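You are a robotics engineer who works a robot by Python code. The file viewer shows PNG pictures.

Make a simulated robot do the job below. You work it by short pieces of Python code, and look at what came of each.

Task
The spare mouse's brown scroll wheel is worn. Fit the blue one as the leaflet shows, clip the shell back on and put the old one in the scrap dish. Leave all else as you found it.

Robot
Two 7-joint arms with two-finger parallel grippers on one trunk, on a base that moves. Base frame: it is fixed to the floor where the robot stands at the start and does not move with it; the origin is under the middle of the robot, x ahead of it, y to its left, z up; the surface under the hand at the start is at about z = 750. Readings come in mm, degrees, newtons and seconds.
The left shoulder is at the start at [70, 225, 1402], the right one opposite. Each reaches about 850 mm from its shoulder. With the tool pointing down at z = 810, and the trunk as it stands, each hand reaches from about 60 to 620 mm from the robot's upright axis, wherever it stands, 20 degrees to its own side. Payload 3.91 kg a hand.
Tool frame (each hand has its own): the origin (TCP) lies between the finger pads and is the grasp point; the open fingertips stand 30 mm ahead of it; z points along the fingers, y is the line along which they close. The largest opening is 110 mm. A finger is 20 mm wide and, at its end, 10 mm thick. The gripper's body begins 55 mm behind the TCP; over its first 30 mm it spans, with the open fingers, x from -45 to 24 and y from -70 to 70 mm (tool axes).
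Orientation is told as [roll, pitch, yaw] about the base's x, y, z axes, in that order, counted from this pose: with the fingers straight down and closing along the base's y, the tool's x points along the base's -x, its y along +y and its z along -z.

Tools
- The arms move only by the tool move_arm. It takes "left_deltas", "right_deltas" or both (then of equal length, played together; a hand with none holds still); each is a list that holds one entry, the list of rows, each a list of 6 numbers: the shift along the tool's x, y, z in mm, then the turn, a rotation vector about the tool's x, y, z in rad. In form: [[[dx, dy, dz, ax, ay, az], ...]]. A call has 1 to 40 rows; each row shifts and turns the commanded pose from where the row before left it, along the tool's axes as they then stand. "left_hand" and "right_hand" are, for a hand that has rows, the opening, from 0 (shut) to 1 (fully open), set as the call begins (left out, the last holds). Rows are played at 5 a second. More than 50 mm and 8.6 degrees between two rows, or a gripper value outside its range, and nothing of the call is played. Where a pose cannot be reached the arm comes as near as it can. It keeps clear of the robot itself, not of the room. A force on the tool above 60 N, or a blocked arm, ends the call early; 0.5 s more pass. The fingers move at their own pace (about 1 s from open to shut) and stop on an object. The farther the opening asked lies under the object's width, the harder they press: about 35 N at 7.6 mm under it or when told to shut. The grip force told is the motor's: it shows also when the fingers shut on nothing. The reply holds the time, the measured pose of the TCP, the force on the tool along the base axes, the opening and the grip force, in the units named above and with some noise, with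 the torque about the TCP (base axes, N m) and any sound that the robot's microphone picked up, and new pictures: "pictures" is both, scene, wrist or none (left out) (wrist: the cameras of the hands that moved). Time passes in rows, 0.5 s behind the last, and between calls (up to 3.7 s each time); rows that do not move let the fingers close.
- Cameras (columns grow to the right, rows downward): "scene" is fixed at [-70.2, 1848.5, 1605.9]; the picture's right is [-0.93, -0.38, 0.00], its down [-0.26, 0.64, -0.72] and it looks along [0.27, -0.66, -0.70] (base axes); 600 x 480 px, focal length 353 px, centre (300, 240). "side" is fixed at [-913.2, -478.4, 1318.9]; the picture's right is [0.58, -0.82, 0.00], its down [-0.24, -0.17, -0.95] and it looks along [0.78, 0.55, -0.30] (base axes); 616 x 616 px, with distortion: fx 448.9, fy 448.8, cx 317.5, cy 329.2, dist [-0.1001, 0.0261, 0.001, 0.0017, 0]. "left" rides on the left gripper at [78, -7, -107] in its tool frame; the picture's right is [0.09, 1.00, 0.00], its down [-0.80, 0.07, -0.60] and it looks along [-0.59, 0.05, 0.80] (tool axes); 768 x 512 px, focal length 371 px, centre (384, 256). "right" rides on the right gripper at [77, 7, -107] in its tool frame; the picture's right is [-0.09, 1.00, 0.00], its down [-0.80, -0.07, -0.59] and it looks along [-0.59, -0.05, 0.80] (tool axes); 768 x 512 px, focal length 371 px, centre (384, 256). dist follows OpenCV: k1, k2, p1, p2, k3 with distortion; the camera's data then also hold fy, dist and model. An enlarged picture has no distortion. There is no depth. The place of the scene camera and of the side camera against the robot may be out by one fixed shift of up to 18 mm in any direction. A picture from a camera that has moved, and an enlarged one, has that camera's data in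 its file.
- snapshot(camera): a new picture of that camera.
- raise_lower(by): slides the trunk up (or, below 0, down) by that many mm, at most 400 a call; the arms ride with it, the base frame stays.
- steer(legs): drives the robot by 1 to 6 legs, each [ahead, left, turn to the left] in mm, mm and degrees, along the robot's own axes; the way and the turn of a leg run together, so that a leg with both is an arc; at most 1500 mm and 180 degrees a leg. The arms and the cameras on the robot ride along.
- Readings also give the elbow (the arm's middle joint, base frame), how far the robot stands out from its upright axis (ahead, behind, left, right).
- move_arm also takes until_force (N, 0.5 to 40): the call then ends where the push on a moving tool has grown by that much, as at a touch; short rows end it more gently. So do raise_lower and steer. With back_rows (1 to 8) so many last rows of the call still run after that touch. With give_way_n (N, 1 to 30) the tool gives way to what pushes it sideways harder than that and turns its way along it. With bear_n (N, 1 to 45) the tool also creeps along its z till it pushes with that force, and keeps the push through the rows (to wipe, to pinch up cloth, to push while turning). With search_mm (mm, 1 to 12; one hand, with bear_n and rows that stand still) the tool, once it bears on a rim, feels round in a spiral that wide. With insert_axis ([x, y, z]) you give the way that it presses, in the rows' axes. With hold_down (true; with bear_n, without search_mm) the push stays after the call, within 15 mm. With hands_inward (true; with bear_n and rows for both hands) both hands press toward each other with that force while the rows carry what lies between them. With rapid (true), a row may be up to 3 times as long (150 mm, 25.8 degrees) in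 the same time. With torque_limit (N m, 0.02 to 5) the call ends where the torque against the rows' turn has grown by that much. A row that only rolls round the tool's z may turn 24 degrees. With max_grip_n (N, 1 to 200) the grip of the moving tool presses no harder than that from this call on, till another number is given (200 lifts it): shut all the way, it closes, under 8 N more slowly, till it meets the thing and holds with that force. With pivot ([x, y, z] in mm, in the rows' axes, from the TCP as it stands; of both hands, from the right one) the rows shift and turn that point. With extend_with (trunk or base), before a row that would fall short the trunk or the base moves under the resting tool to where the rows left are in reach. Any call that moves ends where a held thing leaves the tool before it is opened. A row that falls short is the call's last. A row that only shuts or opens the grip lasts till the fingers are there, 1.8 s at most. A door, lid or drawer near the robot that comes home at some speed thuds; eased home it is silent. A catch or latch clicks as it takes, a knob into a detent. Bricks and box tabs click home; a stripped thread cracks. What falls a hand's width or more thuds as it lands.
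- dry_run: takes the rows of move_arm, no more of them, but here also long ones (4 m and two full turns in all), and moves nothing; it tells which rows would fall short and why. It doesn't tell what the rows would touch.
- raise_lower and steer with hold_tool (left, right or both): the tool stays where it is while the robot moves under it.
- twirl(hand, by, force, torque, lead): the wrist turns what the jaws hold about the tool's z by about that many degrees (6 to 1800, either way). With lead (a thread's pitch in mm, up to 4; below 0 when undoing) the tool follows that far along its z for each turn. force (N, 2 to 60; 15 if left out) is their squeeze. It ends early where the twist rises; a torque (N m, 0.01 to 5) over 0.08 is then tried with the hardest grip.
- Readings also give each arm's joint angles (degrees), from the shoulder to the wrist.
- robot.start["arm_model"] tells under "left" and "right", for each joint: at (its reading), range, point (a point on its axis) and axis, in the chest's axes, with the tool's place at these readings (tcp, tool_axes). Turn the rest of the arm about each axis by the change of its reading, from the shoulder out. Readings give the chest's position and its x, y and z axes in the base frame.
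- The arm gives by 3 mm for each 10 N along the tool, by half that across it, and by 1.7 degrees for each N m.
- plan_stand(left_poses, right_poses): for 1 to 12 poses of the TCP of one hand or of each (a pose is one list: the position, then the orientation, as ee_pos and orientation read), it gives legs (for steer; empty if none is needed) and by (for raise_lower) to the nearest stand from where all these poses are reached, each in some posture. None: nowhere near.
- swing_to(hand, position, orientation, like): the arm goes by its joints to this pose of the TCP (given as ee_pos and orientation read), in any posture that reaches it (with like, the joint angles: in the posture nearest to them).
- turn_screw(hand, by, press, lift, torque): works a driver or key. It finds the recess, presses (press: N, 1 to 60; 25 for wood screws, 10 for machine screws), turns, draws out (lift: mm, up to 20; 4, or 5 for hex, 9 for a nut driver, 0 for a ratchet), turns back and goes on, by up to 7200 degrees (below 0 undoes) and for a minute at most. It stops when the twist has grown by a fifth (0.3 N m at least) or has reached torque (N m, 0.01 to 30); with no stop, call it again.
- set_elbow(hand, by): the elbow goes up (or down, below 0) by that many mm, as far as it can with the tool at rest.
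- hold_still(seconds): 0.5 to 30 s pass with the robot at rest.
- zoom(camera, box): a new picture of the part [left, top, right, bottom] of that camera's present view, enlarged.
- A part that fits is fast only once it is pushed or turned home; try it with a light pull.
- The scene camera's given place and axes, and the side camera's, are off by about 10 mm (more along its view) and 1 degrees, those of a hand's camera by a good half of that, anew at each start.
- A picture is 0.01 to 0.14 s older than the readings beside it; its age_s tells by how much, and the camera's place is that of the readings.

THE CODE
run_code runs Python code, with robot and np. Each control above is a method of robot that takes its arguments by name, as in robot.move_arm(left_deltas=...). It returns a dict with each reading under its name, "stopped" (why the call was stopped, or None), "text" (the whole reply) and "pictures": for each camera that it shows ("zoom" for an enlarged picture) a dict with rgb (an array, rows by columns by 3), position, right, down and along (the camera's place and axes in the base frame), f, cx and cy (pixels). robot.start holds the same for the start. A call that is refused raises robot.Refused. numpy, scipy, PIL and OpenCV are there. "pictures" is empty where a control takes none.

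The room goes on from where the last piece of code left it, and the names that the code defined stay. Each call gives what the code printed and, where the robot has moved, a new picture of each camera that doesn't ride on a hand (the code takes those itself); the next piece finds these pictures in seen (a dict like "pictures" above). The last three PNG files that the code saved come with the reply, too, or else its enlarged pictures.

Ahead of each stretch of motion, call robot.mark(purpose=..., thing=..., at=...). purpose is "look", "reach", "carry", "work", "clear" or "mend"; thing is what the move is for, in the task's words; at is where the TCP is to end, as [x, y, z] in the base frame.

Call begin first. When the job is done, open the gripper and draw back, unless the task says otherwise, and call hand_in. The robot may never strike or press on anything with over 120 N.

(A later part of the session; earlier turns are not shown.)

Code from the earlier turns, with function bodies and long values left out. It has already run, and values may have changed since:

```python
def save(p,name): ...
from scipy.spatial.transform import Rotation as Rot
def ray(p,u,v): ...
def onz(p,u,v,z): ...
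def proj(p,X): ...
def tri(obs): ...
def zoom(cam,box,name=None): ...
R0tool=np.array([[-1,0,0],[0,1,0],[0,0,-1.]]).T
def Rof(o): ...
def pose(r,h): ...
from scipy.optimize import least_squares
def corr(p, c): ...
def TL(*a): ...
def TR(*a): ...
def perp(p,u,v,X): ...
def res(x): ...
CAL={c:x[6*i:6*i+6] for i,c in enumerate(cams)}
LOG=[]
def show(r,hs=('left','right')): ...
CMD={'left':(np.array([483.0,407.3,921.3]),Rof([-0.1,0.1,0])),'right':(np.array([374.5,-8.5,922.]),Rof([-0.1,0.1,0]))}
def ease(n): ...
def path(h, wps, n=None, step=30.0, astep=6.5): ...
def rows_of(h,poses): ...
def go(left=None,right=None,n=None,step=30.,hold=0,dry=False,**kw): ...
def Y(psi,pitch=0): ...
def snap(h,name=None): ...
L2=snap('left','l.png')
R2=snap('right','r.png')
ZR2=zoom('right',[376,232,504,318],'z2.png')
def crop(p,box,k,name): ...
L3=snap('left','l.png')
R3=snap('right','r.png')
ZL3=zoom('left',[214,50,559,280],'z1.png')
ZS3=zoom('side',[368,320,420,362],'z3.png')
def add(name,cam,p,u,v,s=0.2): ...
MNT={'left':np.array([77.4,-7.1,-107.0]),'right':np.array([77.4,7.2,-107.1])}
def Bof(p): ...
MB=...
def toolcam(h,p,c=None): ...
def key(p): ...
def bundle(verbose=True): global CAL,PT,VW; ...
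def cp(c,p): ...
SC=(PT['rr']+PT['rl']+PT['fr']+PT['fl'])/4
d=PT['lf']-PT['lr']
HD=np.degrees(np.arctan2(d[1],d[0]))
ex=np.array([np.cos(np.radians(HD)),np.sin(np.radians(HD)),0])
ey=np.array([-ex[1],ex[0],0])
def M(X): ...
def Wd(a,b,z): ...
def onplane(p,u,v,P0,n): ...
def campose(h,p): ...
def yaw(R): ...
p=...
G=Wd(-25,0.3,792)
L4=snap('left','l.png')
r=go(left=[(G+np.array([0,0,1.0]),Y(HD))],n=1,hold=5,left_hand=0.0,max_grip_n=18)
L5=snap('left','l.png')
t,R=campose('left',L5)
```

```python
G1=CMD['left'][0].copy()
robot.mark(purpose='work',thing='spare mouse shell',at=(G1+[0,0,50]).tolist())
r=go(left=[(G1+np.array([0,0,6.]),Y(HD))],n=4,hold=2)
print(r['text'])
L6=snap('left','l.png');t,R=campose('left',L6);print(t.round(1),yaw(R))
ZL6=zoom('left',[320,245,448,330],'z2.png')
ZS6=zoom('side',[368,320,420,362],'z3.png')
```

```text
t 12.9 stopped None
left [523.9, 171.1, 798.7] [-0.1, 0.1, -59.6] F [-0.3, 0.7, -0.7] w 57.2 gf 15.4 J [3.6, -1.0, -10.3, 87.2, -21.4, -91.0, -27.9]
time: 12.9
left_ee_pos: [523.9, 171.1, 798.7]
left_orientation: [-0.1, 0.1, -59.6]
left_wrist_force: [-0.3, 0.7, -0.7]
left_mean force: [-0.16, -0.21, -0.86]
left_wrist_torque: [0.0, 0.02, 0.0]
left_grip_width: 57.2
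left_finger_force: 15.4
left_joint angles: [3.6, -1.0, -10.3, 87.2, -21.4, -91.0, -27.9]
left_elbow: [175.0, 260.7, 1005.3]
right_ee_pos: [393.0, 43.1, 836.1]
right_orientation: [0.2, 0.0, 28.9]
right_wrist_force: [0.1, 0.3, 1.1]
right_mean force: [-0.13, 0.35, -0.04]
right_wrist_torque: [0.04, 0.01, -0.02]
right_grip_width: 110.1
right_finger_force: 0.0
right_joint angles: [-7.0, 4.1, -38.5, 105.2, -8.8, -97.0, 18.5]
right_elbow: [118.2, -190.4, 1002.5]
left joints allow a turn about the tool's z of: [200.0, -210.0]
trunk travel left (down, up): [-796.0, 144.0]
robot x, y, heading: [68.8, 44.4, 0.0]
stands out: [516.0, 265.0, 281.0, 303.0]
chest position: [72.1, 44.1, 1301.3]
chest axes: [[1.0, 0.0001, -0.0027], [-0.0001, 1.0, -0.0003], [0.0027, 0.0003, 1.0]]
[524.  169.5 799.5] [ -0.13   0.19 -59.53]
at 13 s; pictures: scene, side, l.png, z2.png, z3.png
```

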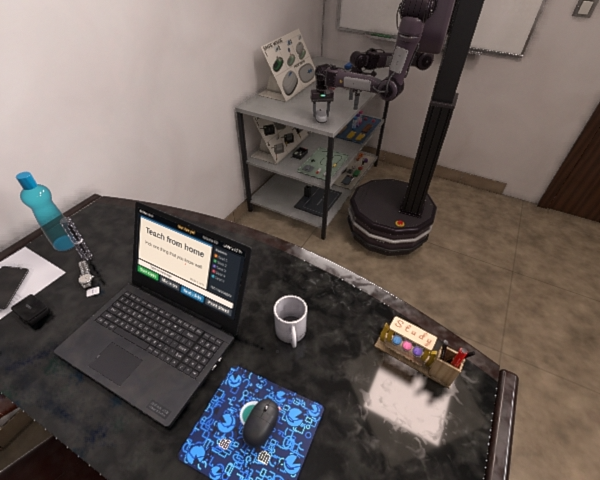

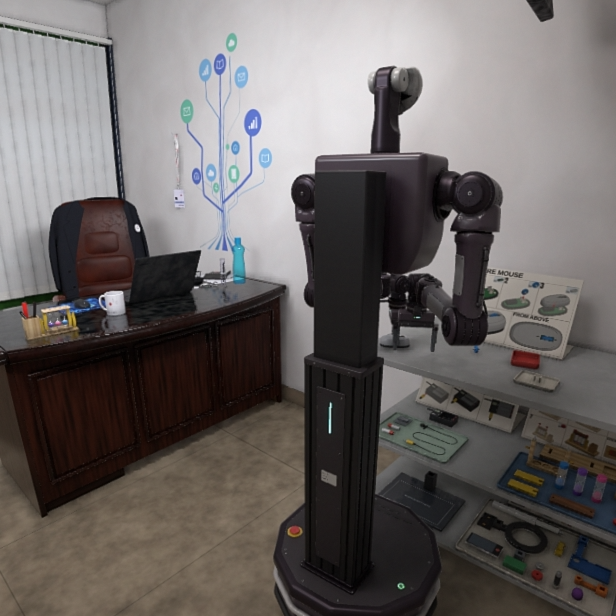

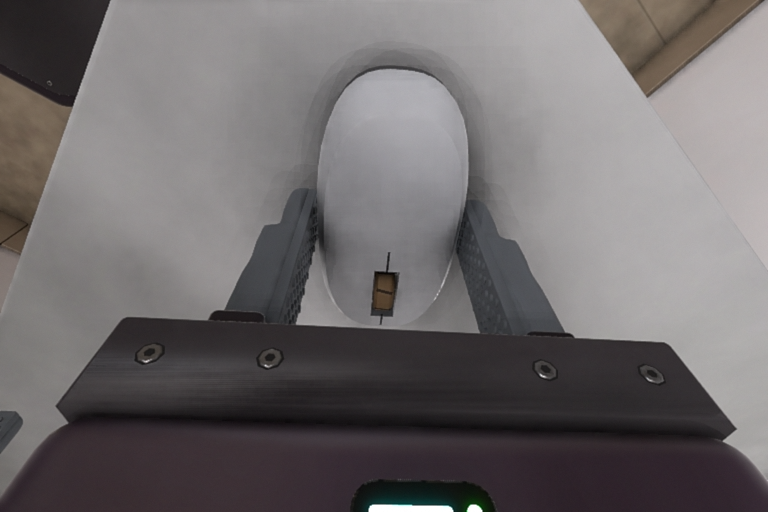

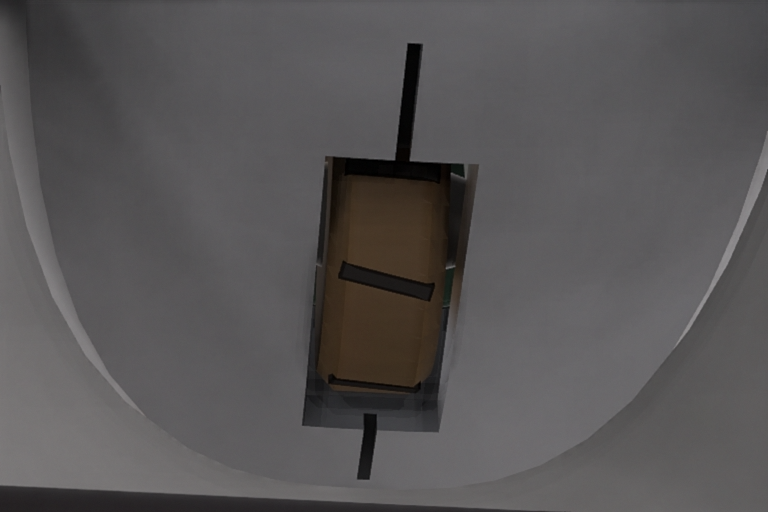

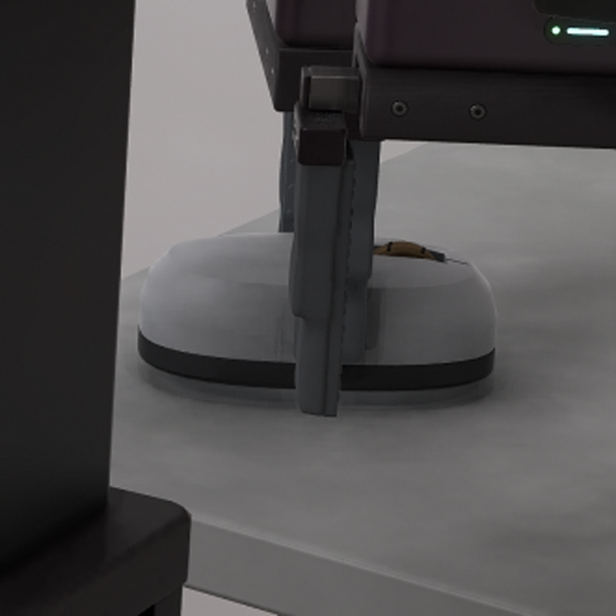

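```python
O_m=Wd(-25,0,751.); R_m=np.array([ex,ey,[0,0,1.]]).T
MOD={n:R_m.T@(PT[n]-O_m) for n in ('lr','lf','rr','rl','fr','fl')}
def pnp(obs,model,t0,R0,st=5,sr=1.0):
    def f(x):
        R=R0@Rot.from_rotvec(np.radians(x[3:])).as_matrix();t=t0+R0@x[:3]
        out=list(x[:3]/st)+list(x[3:]/sr)
        for p,n,u,v in obs: out+=list(perp(p,u,v,t+R@model[n])/0.15)
        return np.array(out)
    s=least_squares(f,np.zeros(6));x=s.x
    return t0+R0@x[:3],R0@Rot.from_rotvec(np.radians(x[3:])).as_matrix(),s.cost
pt=toolcam('left',ZL6)
SHOBS={'lr':(415,43.5),'lf':(363,479),'rr':(325,155.5),'rl':(479,164),'fr':(302.5,425),'fl':(439,432)}
tS,RS,c=pnp([(pt,n,*uv) for n,uv in SHOBS.items()],MOD,np.array([0,0,41.6]),R0tool.T.copy(),st=np.array([3,3,0.7]),sr=np.array([.3,.3,1]))
print('mouse in left tool',tS.round(2),Rot.from_matrix(R0tool@RS).as_rotvec(degrees=True).round(2),c)
def Rmouse(hd,tau): return Rot.from_euler('xyz',[0,-tau,hd],degrees=True).as_matrix()
def left_for(Om,Rm): 
    R=Rm@RS.T; return Om-R@tS,R
def right_for(Om,Rm,back=0,th=90):
    Rrel=Rof([0,th,0]); z=Rrel[:,2]; xx=Rrel[:,0]
    C2=np.array([-8,0,6.3])
    return Om+Rm@(C2-10*xx-(30+back)*z),Rm@Rrel
for Om,hd,tau in [([515,160,815],-60,35),([505,150,820],-70,35),([505,150,820],-70,25),([490,130,840],-80,20)]:
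    Om=np.array(Om,float);Rm=Rmouse(hd,tau)
    print(Om,hd,tau)
    a=right_for(Om,Rm,70);b=right_for(Om,Rm,0)
    go(left=[left_for(Om,Rm),left_for(Om,Rm)],right=[a,b],dry=True)
```

```text
mouse in left tool [ 0.58  0.16 41.86] [0.02 0.11 0.08] 0.4054434009808701
[515. 160. 815.] -60 35
left hand would fall short: row 11 (row 11: the arm would meet the robot's body; short by 3.0 mm and 2.0 degrees; another posture of the arm reaches the last pose; with extend_with the robot looks for a place from which the rows are in reach)
right hand would fall short: row 3, 4, 5, 6, 7, 8, 9, 10, 11, 12, 13, 14, 15 (row 3: the arm would meet the robot's body; short by 18.0 mm and 5.0 degrees; another posture of the arm reaches the last pose; with extend_with the robot looks for a place from which the rows are in reach)
[505. 150. 820.] -70 35
left hand would fall short: row 8, 9, 10, 11, 12 (row 8: the arm would meet the robot's body; short by 5.0 mm and 2.0 degrees; another posture of the arm reaches the last pose; with extend_with the robot looks for a place from which the rows are in reach)
right hand would fall short: row 3, 4, 5, 6, 7, 8, 9, 10, 11, 12, 13, 14, 15, 16, 17 (row 3: the arm would meet the robot's body; short by 8.0 mm and 2.0 degrees; another posture of the arm reaches the last pose; with extend_with the robot looks for a place from which the rows are in reach)
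[505. 150. 820.] -70 25
right hand would fall short: row 3, 4, 5, 6, 7, 8, 9, 10, 11, 12, 13, 14, 15, 16, 17 (row 3: the arm would meet the robot's body; short by 15.0 mm and 5.0 degrees; another posture of the arm reaches the last pose; with extend_with the robot looks for a place from which the rows are in reach)
[490. 130. 840.] -80 20
right hand would fall short: row 3, 4, 5, 6, 7, 8, 9, 10, 11, 12, 13, 14, 15, 16, 17, 18 (row 3: the arm would meet the robot's body; short by 9.0 mm and 4.0 degrees; another posture of the arm reaches the last pose; with extend_with the robot looks for a place from which the rows are in reach)
at 13 s; pictures: scene, side
```

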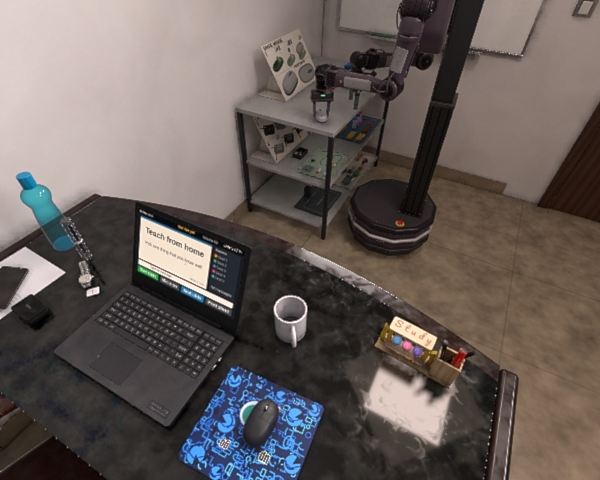

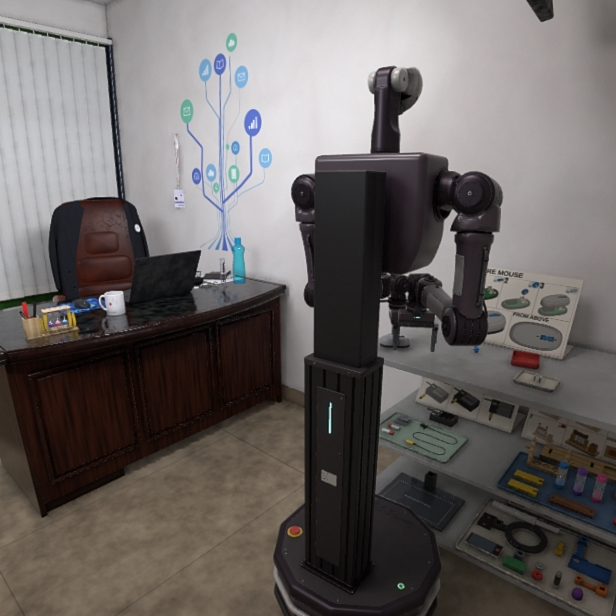

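```python
AM=robot.start['arm_model']
def fk(h,q,chest):
    m=AM[h];T=np.eye(4);pts=[]
    for i in range(7):
        a=np.array(m['axis'][i]);a/=np.linalg.norm(a);p=np.array(m['point'][i])
        pts.append((T@np.r_[p,1])[:3]+chest)
        Ri=Rot.from_rotvec(a*np.radians(q[i]-m['at'][i])).as_matrix();Ti=np.eye(4);Ti[:3,:3]=Ri;Ti[:3,3]=p-Ri@p;T=T@Ti
    return (T@np.r_[m['tcp'],1])[:3]+chest,T[:3,:3]@np.array(m['tool_axes']).T,pts
CH=np.array([71.7,44.1,1301.4])
def ik(h,t,R,q0,chest=None,w=0.02):
    chest=CH if chest is None else chest
    rg=np.array(AM[h]['range'])
    def f(q):
        p,Q,_=fk(h,q,chest);return np.r_[p-t,3*Rot.from_matrix(Q@R.T).as_rotvec(degrees=True),w*(q-q0)]
    s=least_squares(f,np.clip(q0,rg[:,0]+1,rg[:,1]-1),bounds=(rg[:,0],rg[:,1]))
    return s.x,np.linalg.norm(s.fun[:6])
qL=np.array(r['left_joint angles']);qR=np.array(r['right_joint angles'])
FL=np.diag([-1.,-1,1])
def mid(a,b,f=.5):
    from scipy.spatial.transform import Slerp
    return Slerp([0,1],Rot.from_matrix([a,b]))([f]).as_matrix()[0]
for Om,hd,tau in [([515,160,815],-60,25),([510,160,820],-75,25),([510,160,830],-90,25)]:
    Om=np.array(Om,float);Rm=Rmouse(hd,tau)
    print('==',Om,hd,tau)
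    l=left_for(Om,Rm);print('L',ik('left',*l,qL)[0].round())
    for flip in (0,1):
        a=right_for(Om,Rm,70);b=right_for(Om,Rm,0)
        if flip: a=(a[0],a[1]@FL);b=(b[0],b[1]@FL)
        q0=qR.copy();q0[6]+=-90 if flip else 90
        for p_ in (a,b):
            q,e=ik('right',*p_,q0);print('R',flip,p_[0].round(),q.round(),round(e,1),fk('right',q,CH)[2][3].round())
        m=(np.array([470,-20,860.]),mid(CMD['right'][1],a[1],.3))
        go(left=[l,l],right=[m,a,b],dry=True)
```

```text
== [515. 160. 815.] -60 25
L [  2. -23.  29.  99. -76. -86. -14.]
R 0 [557.  86. 851.] [  47.  -23.   42.   25.   39. -102.   17.] 0.1 [ 353.  -77. 1120.]
R 0 [526. 141. 821.] [ 39. -23.  50.  23. -33. -93.  81.] 0.0 [ 325.  -79. 1090.]
left hand would fall short: row 10, 11 (row 10: the arm would meet the robot's body; short by 4.0 mm and 2.0 degrees; another posture of the arm reaches the last pose; with extend_with the robot looks for a place from which the rows are in reach)
right hand would fall short: row 2, 3, 4, 5, 6, 7, 8, 9, 10, 11, 12, 13, 14, 15, 16 (row 2: the arm would meet the robot's body; short by 9.0 mm and 2.0 degrees; another posture of the arm reaches the last pose; with extend_with the robot looks for a place from which the rows are in reach)
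R 1 [557.  86. 851.] [  47.  -23.   42.   25.   40. -102. -163.] 0.1 [ 353.  -77. 1120.]
R 1 [526. 141. 821.] [ 39. -23.  50.  23. -33. -93. -99.] 0.0 [ 325.  -79. 1090.]
left hand would fall short: row 10, 11 (row 10: the arm would meet the robot's body; short by 4.0 mm and 2.0 degrees; another posture of the arm reaches the last pose; with extend_with the robot looks for a place from which the rows are in reach)
right hand would fall short: row 4, 6, 7, 8, 9, 10, 11, 12, 13, 14, 15, 16, 17, 18, 19 (row 4: the arm would meet the robot's body; short by 10.0 mm and 3.0 degrees; another posture of the arm reaches the last pose; with extend_with the robot looks for a place from which the rows are in reach)
== [510. 160. 820.] -75 25
L [  6. -23.  31.  95. -84. -89. -21.]
R 0 [532.  78. 856.] [  39.  -23.   75.   32.  -84. -104.  126.] 4.5 [ 320.  -83. 1084.]
R 0 [516. 139. 826.] [ 30. -23.  47.  32. -73. -79. 121.] 0.0 [ 292.  -78. 1065.]
right hand would fall short: row 2, 3, 4, 5, 6, 7, 8, 9, 10, 11, 12, 13, 14, 15, 16, 17 (row 2: the arm would meet the robot's body; short by 8.0 mm and 2.0 degrees; another posture of the arm reaches the last pose; with extend_with the robot looks for a place from which the rows are in reach)
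R 1 [532.  78. 856.] [  39.  -23.   75.   32.  -84. -104.  -54.] 4.7 [ 320.  -83. 1084.]
R 1 [516. 139. 826.] [ 30. -23.  47.  32. -73. -79. -58.] 0.0 [ 292.  -78. 1065.]
right hand would fall short: row 4, 6, 7, 8, 9, 10, 11, 12, 13, 14, 15, 16, 17, 18 (row 4: the arm would meet the robot's body; short by 8.0 mm and 2.0 degrees; another posture of the arm reaches the last pose; with extend_with the robot looks for a place from which the rows are in reach)
== [510. 160. 830.] -90 25
L [   1.  -23.   13.  100.    8. -103. -111.]
R 0 [510.  75. 866.] [ 13.  -0.  -1.  67. -84. -24. 169.] 0.0 [ 227. -179. 1014.]
R 0 [510. 138. 836.] [ 14. -14.   9.  55. -78. -40. 153.] 0.0 [ 230. -112. 1024.]
right hand would fall short: row 3, 4, 5, 6, 7, 8, 9, 10, 11, 12, 13, 14, 15, 16, 17, 18, 19 (row 3: the arm would meet the robot's body; short by 16.0 mm and 5.0 degrees; another posture of the arm reaches the last pose; with extend_with the robot looks for a place from which the rows are in reach)
R 1 [510.  75. 866.] [ 13.  -0.  -2.  67. -84. -24. -11.] 0.0 [ 227. -179. 1014.]
R 1 [510. 138. 836.] [ 14. -14.   9.  55. -78. -40. -27.] 0.0 [ 230. -112. 1024.]
right hand would fall short: row 4, 5, 6, 7, 8, 9, 10, 11, 12, 13 (row 4: the arm would meet the robot's body; short by 10.0 mm and 3.0 degrees; another posture of the arm reaches the last pose; with extend_with the robot looks for a place from which the rows are in reach)
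at 13 s; pictures: scene, side
```

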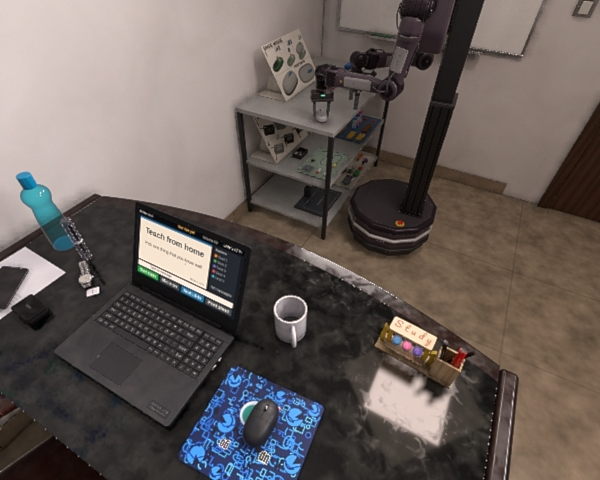

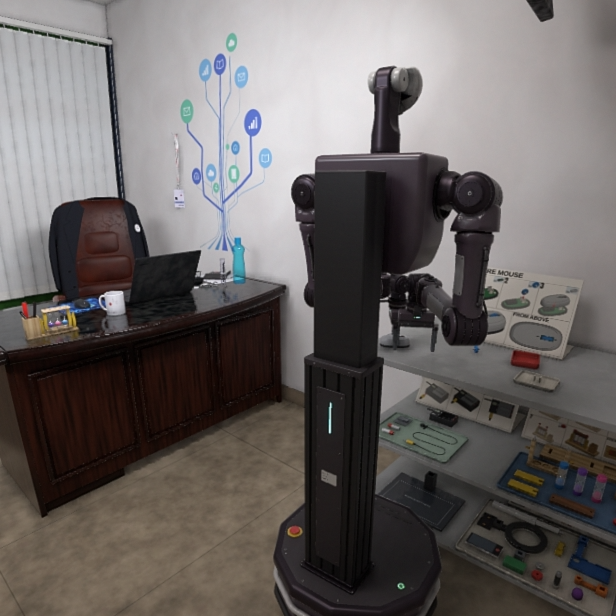

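```python
def vise_for(Om,Rm,back=0,th=90,top=False,past=14):
    Rrel=Rof([0,-th,0]); z=Rrel[:,2]; up=-Rrel[:,0]
    C2=np.array([past,0,6.3])
    return Om+Rm@(C2-10*up-(30+back)*z),Rm@Rrel@(FL if top else np.eye(3))
def shell_for(Om,Rm,up=0,h=42.):
    return Om+Rm@np.array([0,0,h+up]),Rm@Rof([0,0,180])
for Om,hd in [([524,170,875],-60),([520,130,875],-60),([520,130,875],-45),([520,130,835],-50)]:
    Om=np.array(Om,float);Rm=Rmouse(hd,0)
    print('==',Om,hd)
    for top in (0,1):
        for back in (70,0):
            l=vise_for(Om,Rm,back,top=top)
            for q0 in ([0,10,10,70,-50,10,0],) if not top else ([0,10,10,70,-50,10,160],[0,10,10,70,-50,10,-160]):
                q,e=ik('left',*l,np.array(q0,float))
                if e<1: print('L top',top,back,l[0].round(),q.round(),fk('left',q,CH)[2][3].round())
    for up in (0,45):
        q,e=ik('right',*shell_for(Om,Rm,up),np.array([10,0,-40,80,0,-90,-80.]));print('R',q.round(),round(e,1))
q,e=ik('right',*shell_for(O_m,R_m),np.array([10,0,-40,80,0,-90,-80.]));print('R pick',q.round(),round(e,1))
```

```text
== [524. 170. 875.] -60
L top 0 70 [481. 244. 871.] [ -9.  24.   8.  73. -73.  32. -13.] [ 114.  394. 1030.]
L top 0 0 [516. 184. 871.] [ -5.  18.   3.  73. -68.  25. -11.] [ 135.  363. 1017.]
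L top 1 70 [481. 244. 871.] [ -8.  22.  11.  71. -78.  28. 164.] [ 117.  382. 1025.]
L top 1 70 [481. 244. 871.] [ -12.   42.  -15.   81.  -40.   48. -172.] [ 110.  463. 1075.]
L top 1 0 [516. 184. 871.] [ -4.  15.   7.  72. -72.  22. 166.] [ 137.  350. 1013.]
L top 1 0 [516. 184. 871.] [  -5.   35.  -20.   80.  -39.   40. -172.] [ 136.  433. 1051.]
R [  23.  -19.  -39.   72.    2. -102.  -79.] 0.0
R [  25.  -20.  -38.   77.    2. -108.  -79.] 0.0
== [520. 130. 875.] -60
L top 0 70 [477. 204. 871.] [-12.  20.   7.  78. -70.  28. -12.] [ 101.  373. 1023.]
L top 0 0 [512. 144. 871.] [ -7.  14.   2.  76. -65.  22. -11.] [ 126.  342. 1011.]
L top 1 70 [477. 204. 871.] [-11.  17.  10.  77. -74.  24. 166.] [ 104.  360. 1018.]
L top 1 70 [477. 204. 871.] [ -13.   38.  -17.   85.  -37.   43. -172.] [ 104.  449. 1065.]
L top 1 0 [512. 144. 871.] [ -6.  11.   6.  75. -69.  19. 166.] [ 128.  329. 1008.]
L top 1 0 [512. 144. 871.] [  -5.   32.  -22.   83.  -35.   36. -172.] [ 133.  419. 1042.]
R [  19.  -15.  -37.   81.    1. -105.  -81.] 0.0
R [  21.  -16.  -37.   85.    1. -111.  -82.] 0.0
== [520. 130. 875.] -45
L top 0 70 [459. 191. 871.] [-25.   9.  12.  91. -57.  23. -11.] [  31.  317. 1025.]
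L top 0 0 [509. 141. 871.] [-17.   5.   6.  86. -52.  18. -12.] [  69.  297. 1011.]
L top 1 70 [459. 191. 871.] [-24.   5.  16.  90. -62.  21. 166.] [  35.  301. 1022.]
L top 1 70 [459. 191. 871.] [ -27.   30.  -11.   95.  -24.   34. -172.] [  36.  413. 1060.]
L top 1 0 [509. 141. 871.] [-17.   2.  10.  85. -57.  15. 165.] [  72.  280. 1009.]
L top 1 0 [509. 141. 871.] [ -17.   25.  -18.   91.  -22.   28. -172.] [  78.  390. 1034.]
R [  18.  -15.  -35.   81.   -5. -105.  -92.] 0.0
R [  20.  -17.  -35.   85.   -5. -111.  -93.] 0.0
== [520. 130. 835.] -50
L top 0 70 [465. 196. 831.] [-17.  14.   7.  76. -61.  29. -17.] [  73.  345. 1019.]
L top 0 0 [510. 142. 831.] [-10.  10.   2.  72. -56.  24. -16.] [ 106.  319. 1007.]
L top 1 70 [465. 196. 831.] [-16.  11.  11.  75. -66.  26. 160.] [  76.  330. 1014.]
L top 1 70 [465. 196. 831.] [ -18.   33.  -20.   83.  -24.   42. -172.] [  79.  428. 1054.]
L top 1 0 [510. 142. 831.] [-10.   6.   7.  71. -61.  21. 160.] [ 109.  304. 1005.]
L top 1 0 [510. 142. 831.] [  -9.   28.  -25.   79.  -22.   37. -172.] [ 116.  399. 1033.]
R [ 18. -14. -36.  76.  -4. -99. -88.] 0.0
R [  19.  -15.  -36.   81.   -3. -105.  -88.] 0.0
R pick [ 23. -20. -38.  52.   0. -82. -78.] 0.0
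at 13 s; pictures: none, as the robot has not moved
```

```python
from scipy.interpolate import PchipInterpolator
from scipy.spatial.transform import Slerp, RotationSpline
def tpath(h,wps):
    # wps: (row index, pos, R)
    T=np.array([0]+[w[0] for w in wps],float);P=np.array([CMD[h][0]]+[w[1] for w in wps],float);Rs=[CMD[h][1]]+[w[2] for w in wps]
    ts=np.arange(1,int(T[-1])+1)
    return list(zip(PchipInterpolator(T,P)(ts),Slerp(T,Rot.from_matrix(np.array(Rs)))(ts).as_matrix()))
def got(left=None,right=None,dry=False,**kw):
    PP={h:tpath(h,w) for h,w in (('left',left),('right',right)) if w is not None}
    n=max(len(p) for p in PP.values())
    for h in PP: PP[h]+=[PP[h][-1]]*(n-len(PP[h]))
    args={h+'_deltas':[rows_of(h,PP[h])] for h in PP}
    for h in PP:
        A=np.array(args[h+'_deltas'][0]);print(h,len(A),'max step',np.linalg.norm(A[:,:3],axis=1).max().round(1),np.degrees(np.linalg.norm(A[:,3:],axis=1).max()).round(1))
    if dry:
        r=robot.dry_run(**args);print(r['text']);return r
    r=robot.move_arm(**args,**kw);LOG.append(r)
    for h in PP: CMD[h]=PP[h][-1] if not r['stopped'] else pose(r,h)
    show(r,list(PP));return r
Ow=np.array([528,150,875.]);HW=-52;Rw=Rmouse(HW,0)
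wait=vise_for(Ow,Rw,100);print(wait[0])
keep=dict(CMD)
pre=shell_for(O_m,R_m,45)
def plan1(k=0):
    Lw=[(3,G1+[0,0,45],Y(HD)),(8,np.array([478,235,865.]),Rof([0,-25,HD])),(19,wait[0],wait[1])]
    Rw_=[(3,CMD['right'][0]+[8,-5,3],Y(35)),(11,np.array([480,50,850.]),Y(85)),(19,pre[0],pre[1])]
    return Lw,Rw_
Lw,Rw_=plan1()
got(left=Lw,right=Rw_,dry=True)
got(left=Lw,dry=True)
```

```text
[456.58326886 241.40924742 871.3       ]
left 19 max step 23.7 5.9
right 19 max step 21.9 6.3
left hand would fall short: row 8, 9, 10, 11, 12, 13, 14, 15, 16, 17, 18, 19 (row 8: the arm would meet the robot's body; short by 10.0 mm and 5.0 degrees; another posture of the arm reaches the last pose; with extend_with the robot looks for a place from which the rows are in reach)
right hand would fall short: row 5, 6, 7, 8, 9, 10, 11, 12, 13, 14, 15, 16, 17, 18, 19 (row 5: the arm would meet the robot's body; short by 8.0 mm and 6.0 degrees; the last pose is in reach with the trunk moved by -150.0 mm; with extend_with the robot looks for a place from which the rows are in reach)
left 19 max step 23.7 5.9
left hand would fall short: row 8, 9, 10, 11, 12, 13, 14, 15, 16, 17, 18, 19 (row 8: the arm would meet the robot's body; short by 10.0 mm and 5.0 degrees; another posture of the arm reaches the last pose; with extend_with the robot looks for a place from which the rows are in reach)
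at 13 s; pictures: scene, side
```

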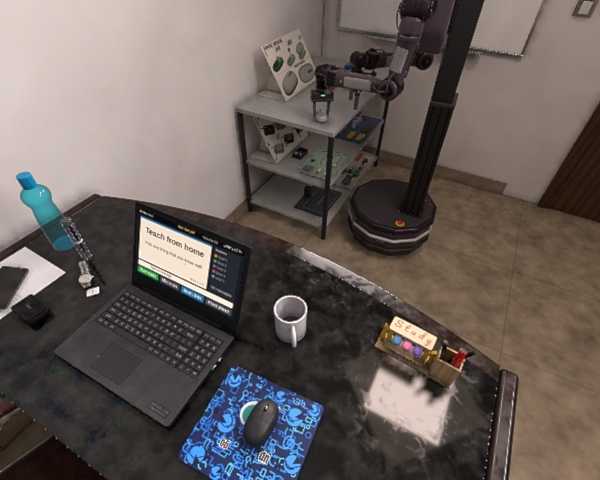

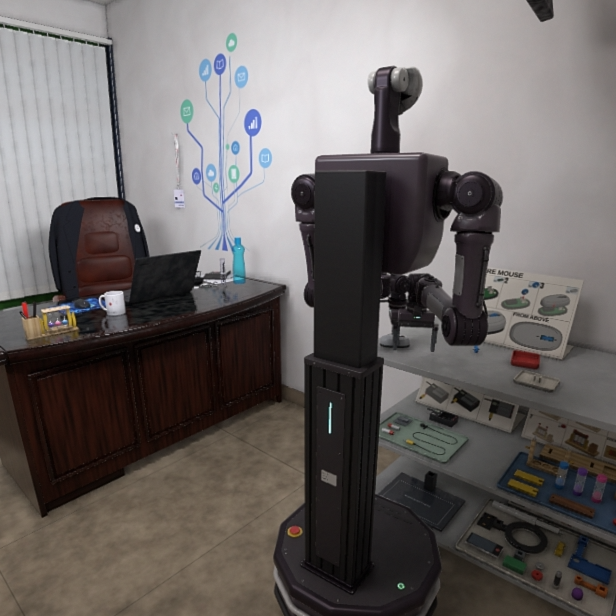

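```python
import io,contextlib
def dr(label,**k):
    with contextlib.redirect_stdout(io.StringIO()): r_=go(dry=True,**k)
    print(label,'->',r_['text'])
c=CMD['right'][0]
dr('R shift only',right=[([480,-20,850],Y(29))])
dr('R shift far',right=[([600,-100,850],Y(29))])
dr('R shift far, turn',right=[([600,-100,850],Y(110))])
dr('R turn in place',right=[(c,Y(110))])
dr('R away then turn',right=[([450,-60,850],Y(29)),([500,-30,850],Y(110))])
dr('L up and away',left=[(G1+[0,0,45],Y(HD)),([457,300,871],Y(HD))])
dr('L pitch natural',left=[(G1+[0,0,45],Y(HD)),([480,260,865],Rot.from_euler('y',-45,degrees=True).as_matrix()@Y(HD)),(wait[0],wait[1])])
dr('L yaw back pitch',left=[(G1+[0,0,45],Y(HD)),([480,260,865],Rof([0,-40,-30])),(wait[0],wait[1])])
dr('L yaw back pitch2',left=[(G1+[0,0,45],Y(HD)),([500,280,865],Rof([0,-30,-25])),([480,270,870],Rof([0,-70,-25])),(wait[0],wait[1])])
```

```text
R shift only -> right hand would fall short: row 3, 4 (row 3: the arm would meet the robot's body; short by 21.0 mm and 0.0 degrees; another posture of the arm reaches the last pose; with extend_with the robot looks for a place from which the rows are in reach)
R shift far -> right hand would fall short: row 4, 5, 6, 7, 8, 9 (row 4: the arm would meet the robot's body; short by 11.0 mm and 0.0 degrees; another posture of the arm reaches the last pose; with extend_with the robot looks for a place from which the rows are in reach)
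R shift far, turn -> right hand would fall short: row 3, 4, 5, 6, 7, 8, 9, 10, 11, 12, 13 (row 3: the arm would meet the robot's body; short by 17.0 mm and 6.0 degrees; another posture of the arm reaches the last pose; with extend_with the robot looks for a place from which the rows are in reach)
R turn in place -> right hand would fall short: row 4, 5, 6, 7, 8, 9, 10, 11, 12, 13 (row 4: the arm would meet the robot's body; short by 0.0 mm and 7.0 degrees; another posture of the arm reaches the last pose; with extend_with the robot looks for a place from which the rows are in reach)
R away then turn -> right hand would fall short: row 3, 4, 5, 6, 7, 8, 9, 10, 11, 12, 13, 14, 15, 16, 17 (row 3: the arm would meet the robot's body; short by 19.0 mm and 0.0 degrees; another posture of the arm reaches the last pose; with extend_with the robot looks for a place from which the rows are in reach)
L up and away -> every row is in reach
L pitch natural -> every row is in reach
L yaw back pitch -> left hand would fall short: row 6 (row 6: the arm would meet the robot's body; short by 19.0 mm and 7.0 degrees; another posture of the arm reaches the last pose; with extend_with the robot looks for a place from which the rows are in reach)
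L yaw back pitch2 -> left hand would fall short: row 6, 7, 8, 9, 10, 11, 12, 13, 14, 15, 16, 17, 18, 19, 20 (row 6: the arm would meet the robot's body; short by 7.0 mm and 2.0 degrees; another posture of the arm reaches the last pose; with extend_with the robot looks for a place from which the rows are in reach)
at 13 s; pictures: scene, side
```

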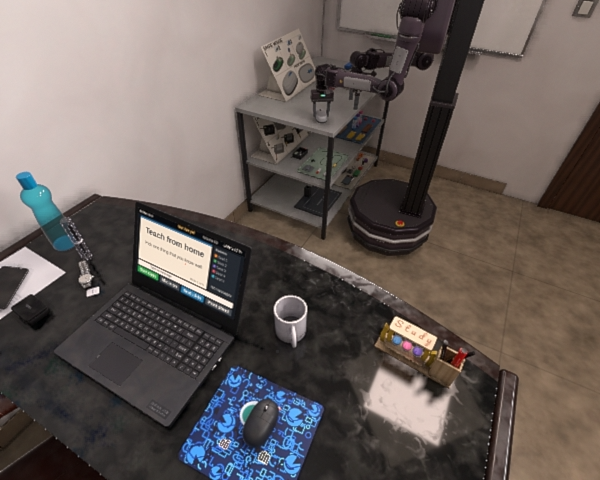

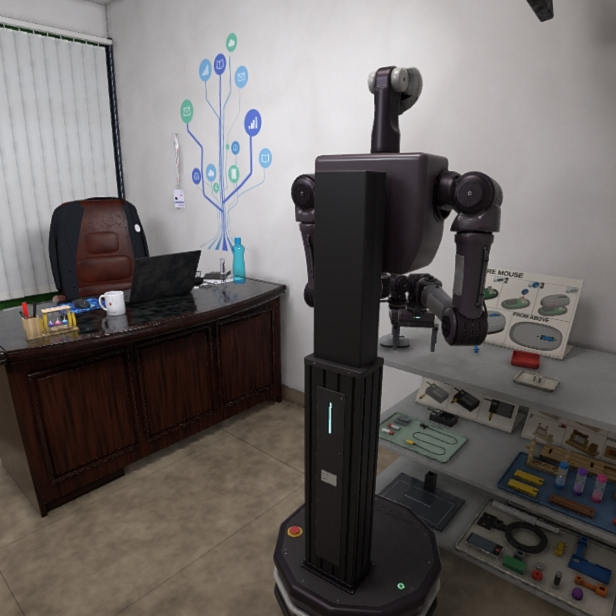

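```python
def shell_for(Om,Rm,up=0,h=42.):
    return Om+Rm@np.array([0,0,h+up]),Rm@Rof([0,0,0])
pre=shell_for(O_m,R_m,40)
Ry=lambda a: Rot.from_euler('y',a,degrees=True).as_matrix()
def plan1():
    Lw=[(3,G1+[0,0,42],Y(HD)),(11,np.array([480,260,865.]),Ry(-45)@Y(HD)),(21,wait[0],wait[1])]
    Rw_=[(5,CMD['right'][0]+[3,-3,-2],Y(5)),(12,np.array([440,50,833.]),Y(-30)),(21,pre[0],pre[1])]
    return Lw,Rw_
Lw,Rw_=plan1()
got(left=Lw,right=Rw_,dry=True)
got(left=Lw,dry=True)
got(right=Rw_[:2],dry=True)
for name,(t,R) in {'pre':pre,'pick':shell_for(O_m,R_m),'work':shell_for(Ow,Rw),'work+35':shell_for(Ow,Rw,35),'blue':(np.array([646,-93,797.]),Y(20)),'dish':(np.array([646,-264,810.]),Y(-30))}.items():
    q,e=ik('right',t,R,np.array([10,0,-40,80,0,-90,80.]));print(name,q.round(),round(e,1),fk('right',q,CH)[2][3].round())
```

```text
left 21 max step 18.5 7.3
right 21 max step 22.4 5.0
right hand would fall short: row 18, 19, 20, 21 (row 18: the arm would meet the robot's body; short by 18.0 mm and 3.0 degrees; the last pose is in reach with the trunk moved by -200.0 mm; with extend_with the robot looks for a place from which the rows are in reach)
left 21 max step 18.5 7.3
every row is in reach
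right 12 max step 9.7 5.0
every row is in reach
pre [ 22. -20. -40.  60.   9. -89.  94.] 0.0 [ 256.  -69. 1049.]
pick [ 23. -21. -38.  51.   8. -82.  94.] 0.0 [ 259.  -63. 1053.]
work [  22.  -17.  -39.   75.    6. -103.   88.] 0.0 [ 259.  -82. 1045.]
work+35 [  24.  -18.  -39.   79.    6. -108.   88.] 0.0 [ 266.  -79. 1050.]
blue [ 34.   1. -11.  48. -41. -79.  29.] 0.0 [ 321. -184. 1063.]
dish [ 28.   8.   9.  56. -26. -85.  45.] 0.0 [ 297. -225. 1050.]
at 13 s; pictures: scene, side
```

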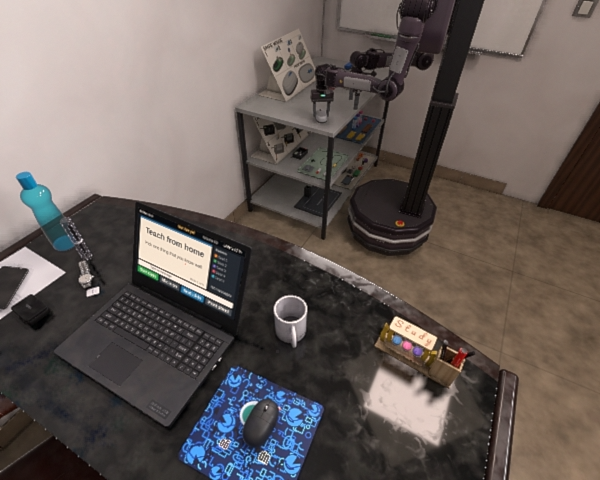

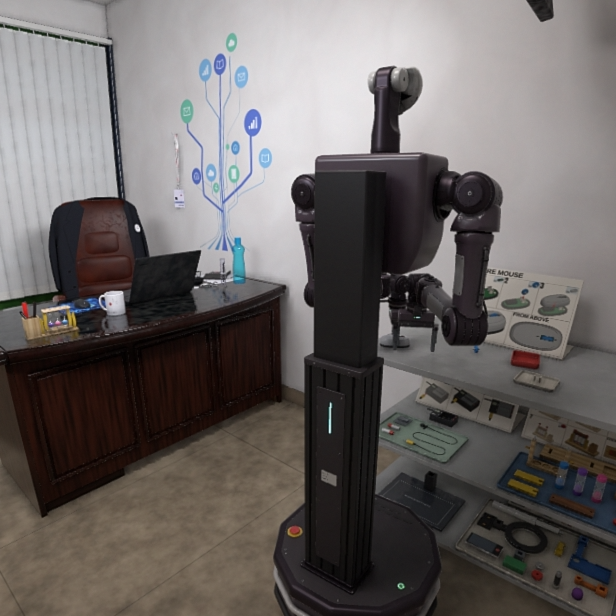

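```python
def drt(label,**k):
    with contextlib.redirect_stdout(io.StringIO()): r_=got(dry=True,**k)
    print(label,'->',r_['text'])
far=[(3,G1+[0,0,42],Y(HD)),(11,np.array([480,420,840.]),Y(HD))]
drt('left far',left=far,right=Rw_)
for back in (130,160):
    w=vise_for(Ow,Rw,back)
    drt('back %d'%back,left=Lw[:2]+[(21,w[0],w[1])],right=Rw_)
for y in (150,130,110,90):
    drt('left far, y %d'%y,left=far,right=Rw_[:2]+[(21,np.array([524,y,833.]),pre[1]),(25,np.array([524,y,793.]),pre[1]),(35,np.array([524,y,950.]),pre[1])])
```

```text
left far -> right hand would fall short: row 18, 19, 20, 21 (row 18: the arm would meet the robot's body; short by 19.0 mm and 3.0 degrees; the last pose is in reach with the trunk moved by -200.0 mm; with extend_with the robot looks for a place from which the rows are in reach)
back 130 -> right hand would fall short: row 18, 19, 20, 21 (row 18: the arm would meet the robot's body; short by 18.0 mm and 3.0 degrees; the last pose is in reach with the trunk moved by -200.0 mm; with extend_with the robot looks for a place from which the rows are in reach)
back 160 -> right hand would fall short: row 18, 19, 20, 21 (row 18: the arm would meet the robot's body; short by 18.0 mm and 3.0 degrees; the last pose is in reach with the trunk moved by -200.0 mm; with extend_with the robot looks for a place from which the rows are in reach)
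left far, y 150 -> right hand would fall short: row 17, 18, 19, 20, 21, 22, 23, 24, 25, 26, 27, 28, 29, 30, 31, 32, 33, 34, 35 (row 17: the arm would meet the robot's body; short by 18.0 mm and 3.0 degrees; the last pose is in reach with the trunk moved by -100.0 mm; with extend_with the robot looks for a place from which the rows are in reach)
left far, y 130 -> right hand would fall short: row 17, 18, 19, 20, 21, 22, 23, 24, 25, 26, 27, 28, 29, 30, 31, 32, 33, 34, 35 (row 17: the arm would meet the robot's body; short by 9.0 mm and 2.0 degrees; the last pose is in reach with the trunk moved by -50.0 mm; with extend_with the robot looks for a place from which the rows are in reach)
left far, y 110 -> right hand would fall short: row 18, 19, 20, 21, 22, 23, 24, 25, 26, 27, 28, 29, 30, 31, 32, 33, 34, 35 (row 18: the arm would meet the robot's body; short by 14.0 mm and 3.0 degrees; the last pose is in reach with the trunk moved by -50.0 mm; with extend_with the robot looks for a place from which the rows are in reach)
left far, y 90 -> right hand would fall short: row 18, 19, 20, 21, 22, 23, 24, 25, 26, 27, 28, 29, 30, 31, 32, 33, 34 (row 18: the arm would meet the robot's body; short by 3.0 mm and 1.0 degrees; another posture of the arm reaches the last pose; with extend_with the robot looks for a place from which the rows are in reach)
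at 13 s; pictures: scene, side
```

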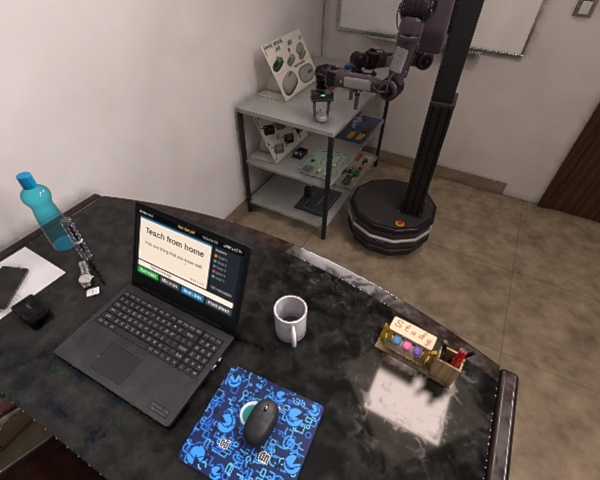

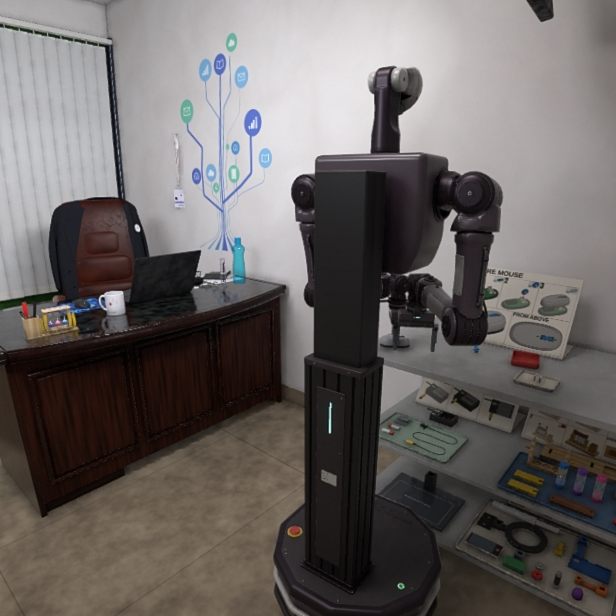

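```python
def P6(t,R): return [float(v) for v in np.r_[t,yaw(R)]]
RP={'pre':pre,'pick':shell_for(O_m,R_m),'work':shell_for(Ow,Rw),'work+35':shell_for(Ow,Rw,35),'wheel':(Ow+Rw@np.array([25,0,62.]),Y(HW)),'wheel+':(Ow+Rw@np.array([25,0,85.]),Y(HW)),'blue':(np.array([646,-93,797.]),Y(20)),'dish':(np.array([646,-264,810.]),Y(-30)),'park':(np.array([530,20,793.]),Y(-40))}
LP={'now':CMD['left'],'wait':wait,'vise':vise_for(Ow,Rw)}
print(robot.plan_stand(left_poses=[P6(*p) for p in LP.values()],right_poses=[P6(*p) for p in RP.values()])['text'])
def ikb(h,t,R,q0,turn,c=CH):
    Z=Rot.from_euler('z',-turn,degrees=True).as_matrix();B=np.array([69.5,44.4,0])
    return ik(h,B+Z@(t-B),Z@R,np.array(q0,float),c)
for turn in (0,16,20):
    print('turn',turn)
    for n,p in RP.items(): q,e=ikb('right',*p,[10,0,-30,80,0,-90,80],turn);print('  R',n,q.round(),round(e,1))
    for n,p in LP.items(): q,e=ikb('left',*p,qL if n=='now' else [0,10,10,70,-50,10,0],turn);print('  L',n,q.round(),round(e,1))
print(ik('right',np.array([524,90,833.]),pre[1],np.array([10,0,-40,80,0,-90,80.])))
```

```text
code30:5: UserWarning: Gimbal lock detected. Setting third angle to zero since it is not possible to uniquely determine all angles.
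  print(robot.plan_stand(left_poses=[P6(*p) for p in LP.values()],right_poses=[P6(*p) for p in RP.values()])['text'])
legs: [[0.0, 75.0, 0.0], [0.0, 0.0, 15.0]]
by: -300.0
turn 0
  R pre [ 22. -20. -40.  60.   9. -89.  94.] 0.0
  R pick [ 23. -21. -38.  51.   8. -82.  94.] 0.0
  R work [  22.  -17.  -38.   75.    4. -103.   89.] 0.0
  R work+35 [  23.  -18.  -38.   79.    4. -108.   89.] 0.0
  R wheel [  23.  -16.  -35.   78.    4. -106.   87.] 0.0
  R wheel+ [  24.  -17.  -35.   80.    4. -109.   87.] 0.0
  R blue [ 33.   1. -11.  49. -39. -79.  28.] 0.0
  R dish [ 28.   8.   9.  56. -26. -85.  44.] 0.0
  R park [ 11.  -5. -26.  76.  -6. -89.  72.] 0.0
  L now [  4.  -1. -10.  86. -21. -91. -28.] 0.0
  L wait [-20.  18.  14.  83. -67.  29. -11.] 0.0
  L vise [-11.  12.   6.  80. -60.  21. -10.] 0.0
turn 16
  R pre [ 14.  -7. -30.  78.  12. -94.  95.] 0.0
  R pick [ 14.  -8. -29.  71.  11. -87.  95.] 0.0
  R work [  15.   -6.  -28.   92.    7. -108.   90.] 0.0
  R work+35 [  17.   -6.  -28.   95.    7. -113.   90.] 0.0
  R wheel [  16.   -5.  -25.   94.    7. -111.   87.] 0.0
  R wheel+ [  17.   -5.  -25.   96.    7. -114.   87.] 0.0
  R blue [ 18.   7.  12.  69. -46. -86.  29.] 0.0
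  R dish [ 14.  10.  33.  73. -26. -90.  39.] 0.0
  R park [ -1.   0. -11.  91.  -4. -90.  71.] 0.0
  L now [ 16.  -7. -26.  71. -20. -88. -28.] 0.0
  L wait [ -3.  16.  -2.  73. -70.  23. -13.] 0.0
  L vise [  4.   7.  -9.  67. -63.  16. -14.] 0.0
turn 20
  R pre [ 11.  -5. -28.  82.  12. -95.  95.] 0.0
  R pick [ 11.  -6. -26.  76.  12. -88.  94.] 0.0
  R work [  12.   -3.  -26.   96.    8. -108.   90.] 0.0
  R work+35 [  14.   -3.  -26.   99.    8. -114.   90.] 0.0
  R wheel [  13.   -2.  -22.   98.    8. -111.   87.] 0.0
  R wheel+ [  15.   -3.  -22.  100.    7. -115.   87.] 0.0
  R blue [ 14.   7.  18.  73. -47. -88.  28.] 0.0
  R dish [ 12.   9.  39.  75. -26. -91.  37.] 0.0
  R park [ -4.   1.  -7.  94.  -3. -90.  70.] 0.0
  L now [ 18. -10. -29.  66. -20. -87. -29.] 0.0
  L wait [  1.  15.  -6.  70. -72.  21. -14.] 0.0
  L vise [  8.   5. -12.  63. -64.  15. -15.] 0.0
(array([ 14.78211305, -10.30390818, -35.34885424,  75.12368988,
         7.47344175, -93.25616629,  88.72507654]), np.float64(0.002569191207378559))
at 13 s; pictures: scene, side
```

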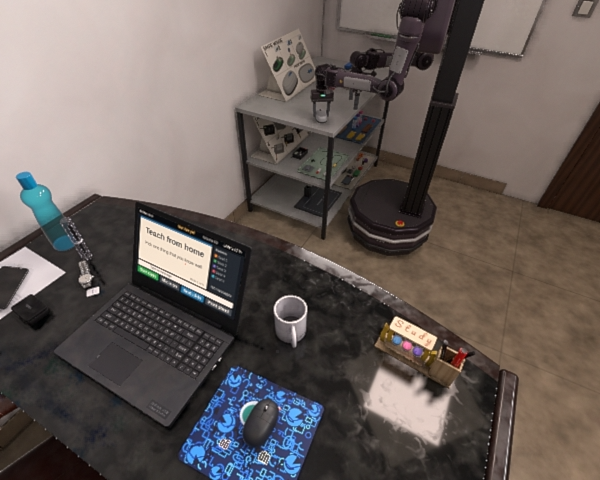

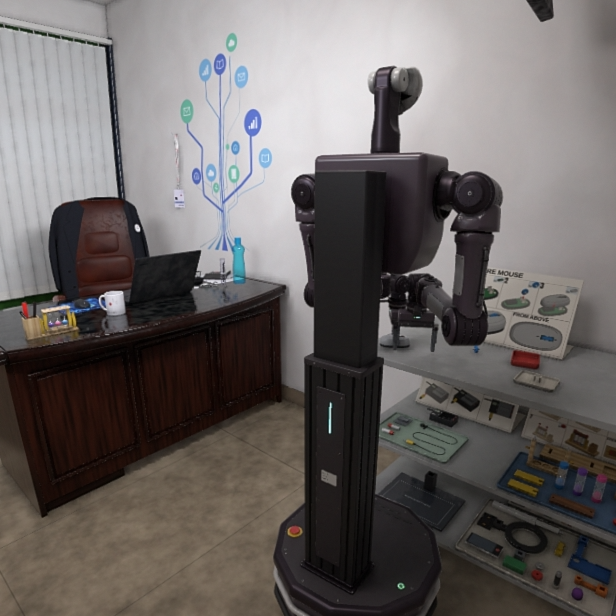

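```python
robot.mark(purpose='reach',thing='spare mouse: stand where both hands reach it',at=CMD['left'][0].tolist())
r=robot.steer(legs=[[0,0,17]],hold_tool='both');LOG.append(r);print(r['text'])
L7=snap('left','l.png');R7=snap('right')
for h,p in (('left',L7),('right',R7)): t,R=campose(h,p);print(h,t.round(1),yaw(R))
ZS7=zoom('side',[368,320,420,362],'z3.png')
```

```text
time: 15.9
left_ee_pos: [525.3, 169.9, 798.9]
left_orientation: [0.0, 0.1, -59.6]
left_wrist_force: [0.5, -0.1, -0.7]
left_wrist_torque: [-0.03, -0.01, -0.02]
left_grip_width: 57.2
left_finger_force: 15.1
left_joint angles: [16.3, -7.6, -27.0, 70.2, -21.2, -87.8, -27.3]
left_elbow: [182.3, 261.8, 1021.9]
right_ee_pos: [394.8, 41.4, 835.5]
right_orientation: [0.0, -0.4, 29.1]
right_wrist_force: [0.0, 0.6, 0.2]
right_wrist_torque: [0.02, 0.01, 0.0]
right_grip_width: 110.1
right_finger_force: 0.0
right_joint angles: [-19.2, 9.5, -25.7, 116.4, -4.0, -94.7, 19.1]
right_elbow: [136.2, -212.7, 1013.7]
trunk travel left (down, up): [-797.0, 143.0]
robot x, y, heading: [70.1, 45.9, 16.9]
stands out: [533.0, 265.0, 286.0, 332.0]
chest position: [72.2, 43.8, 1301.3]
chest axes: [[0.9571, 0.2897, -0.0026], [-0.2897, 0.9571, 0.0007], [0.0027, 0.0001, 1.0]]
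left [525.3 167.7 798.3] [ -0.2    0.11 -59.66]
right [393.9  41.3 836.1] [ 0.04 -0.31 29.04]
at 16 s; pictures: scene, side, l.png, z3.png
```

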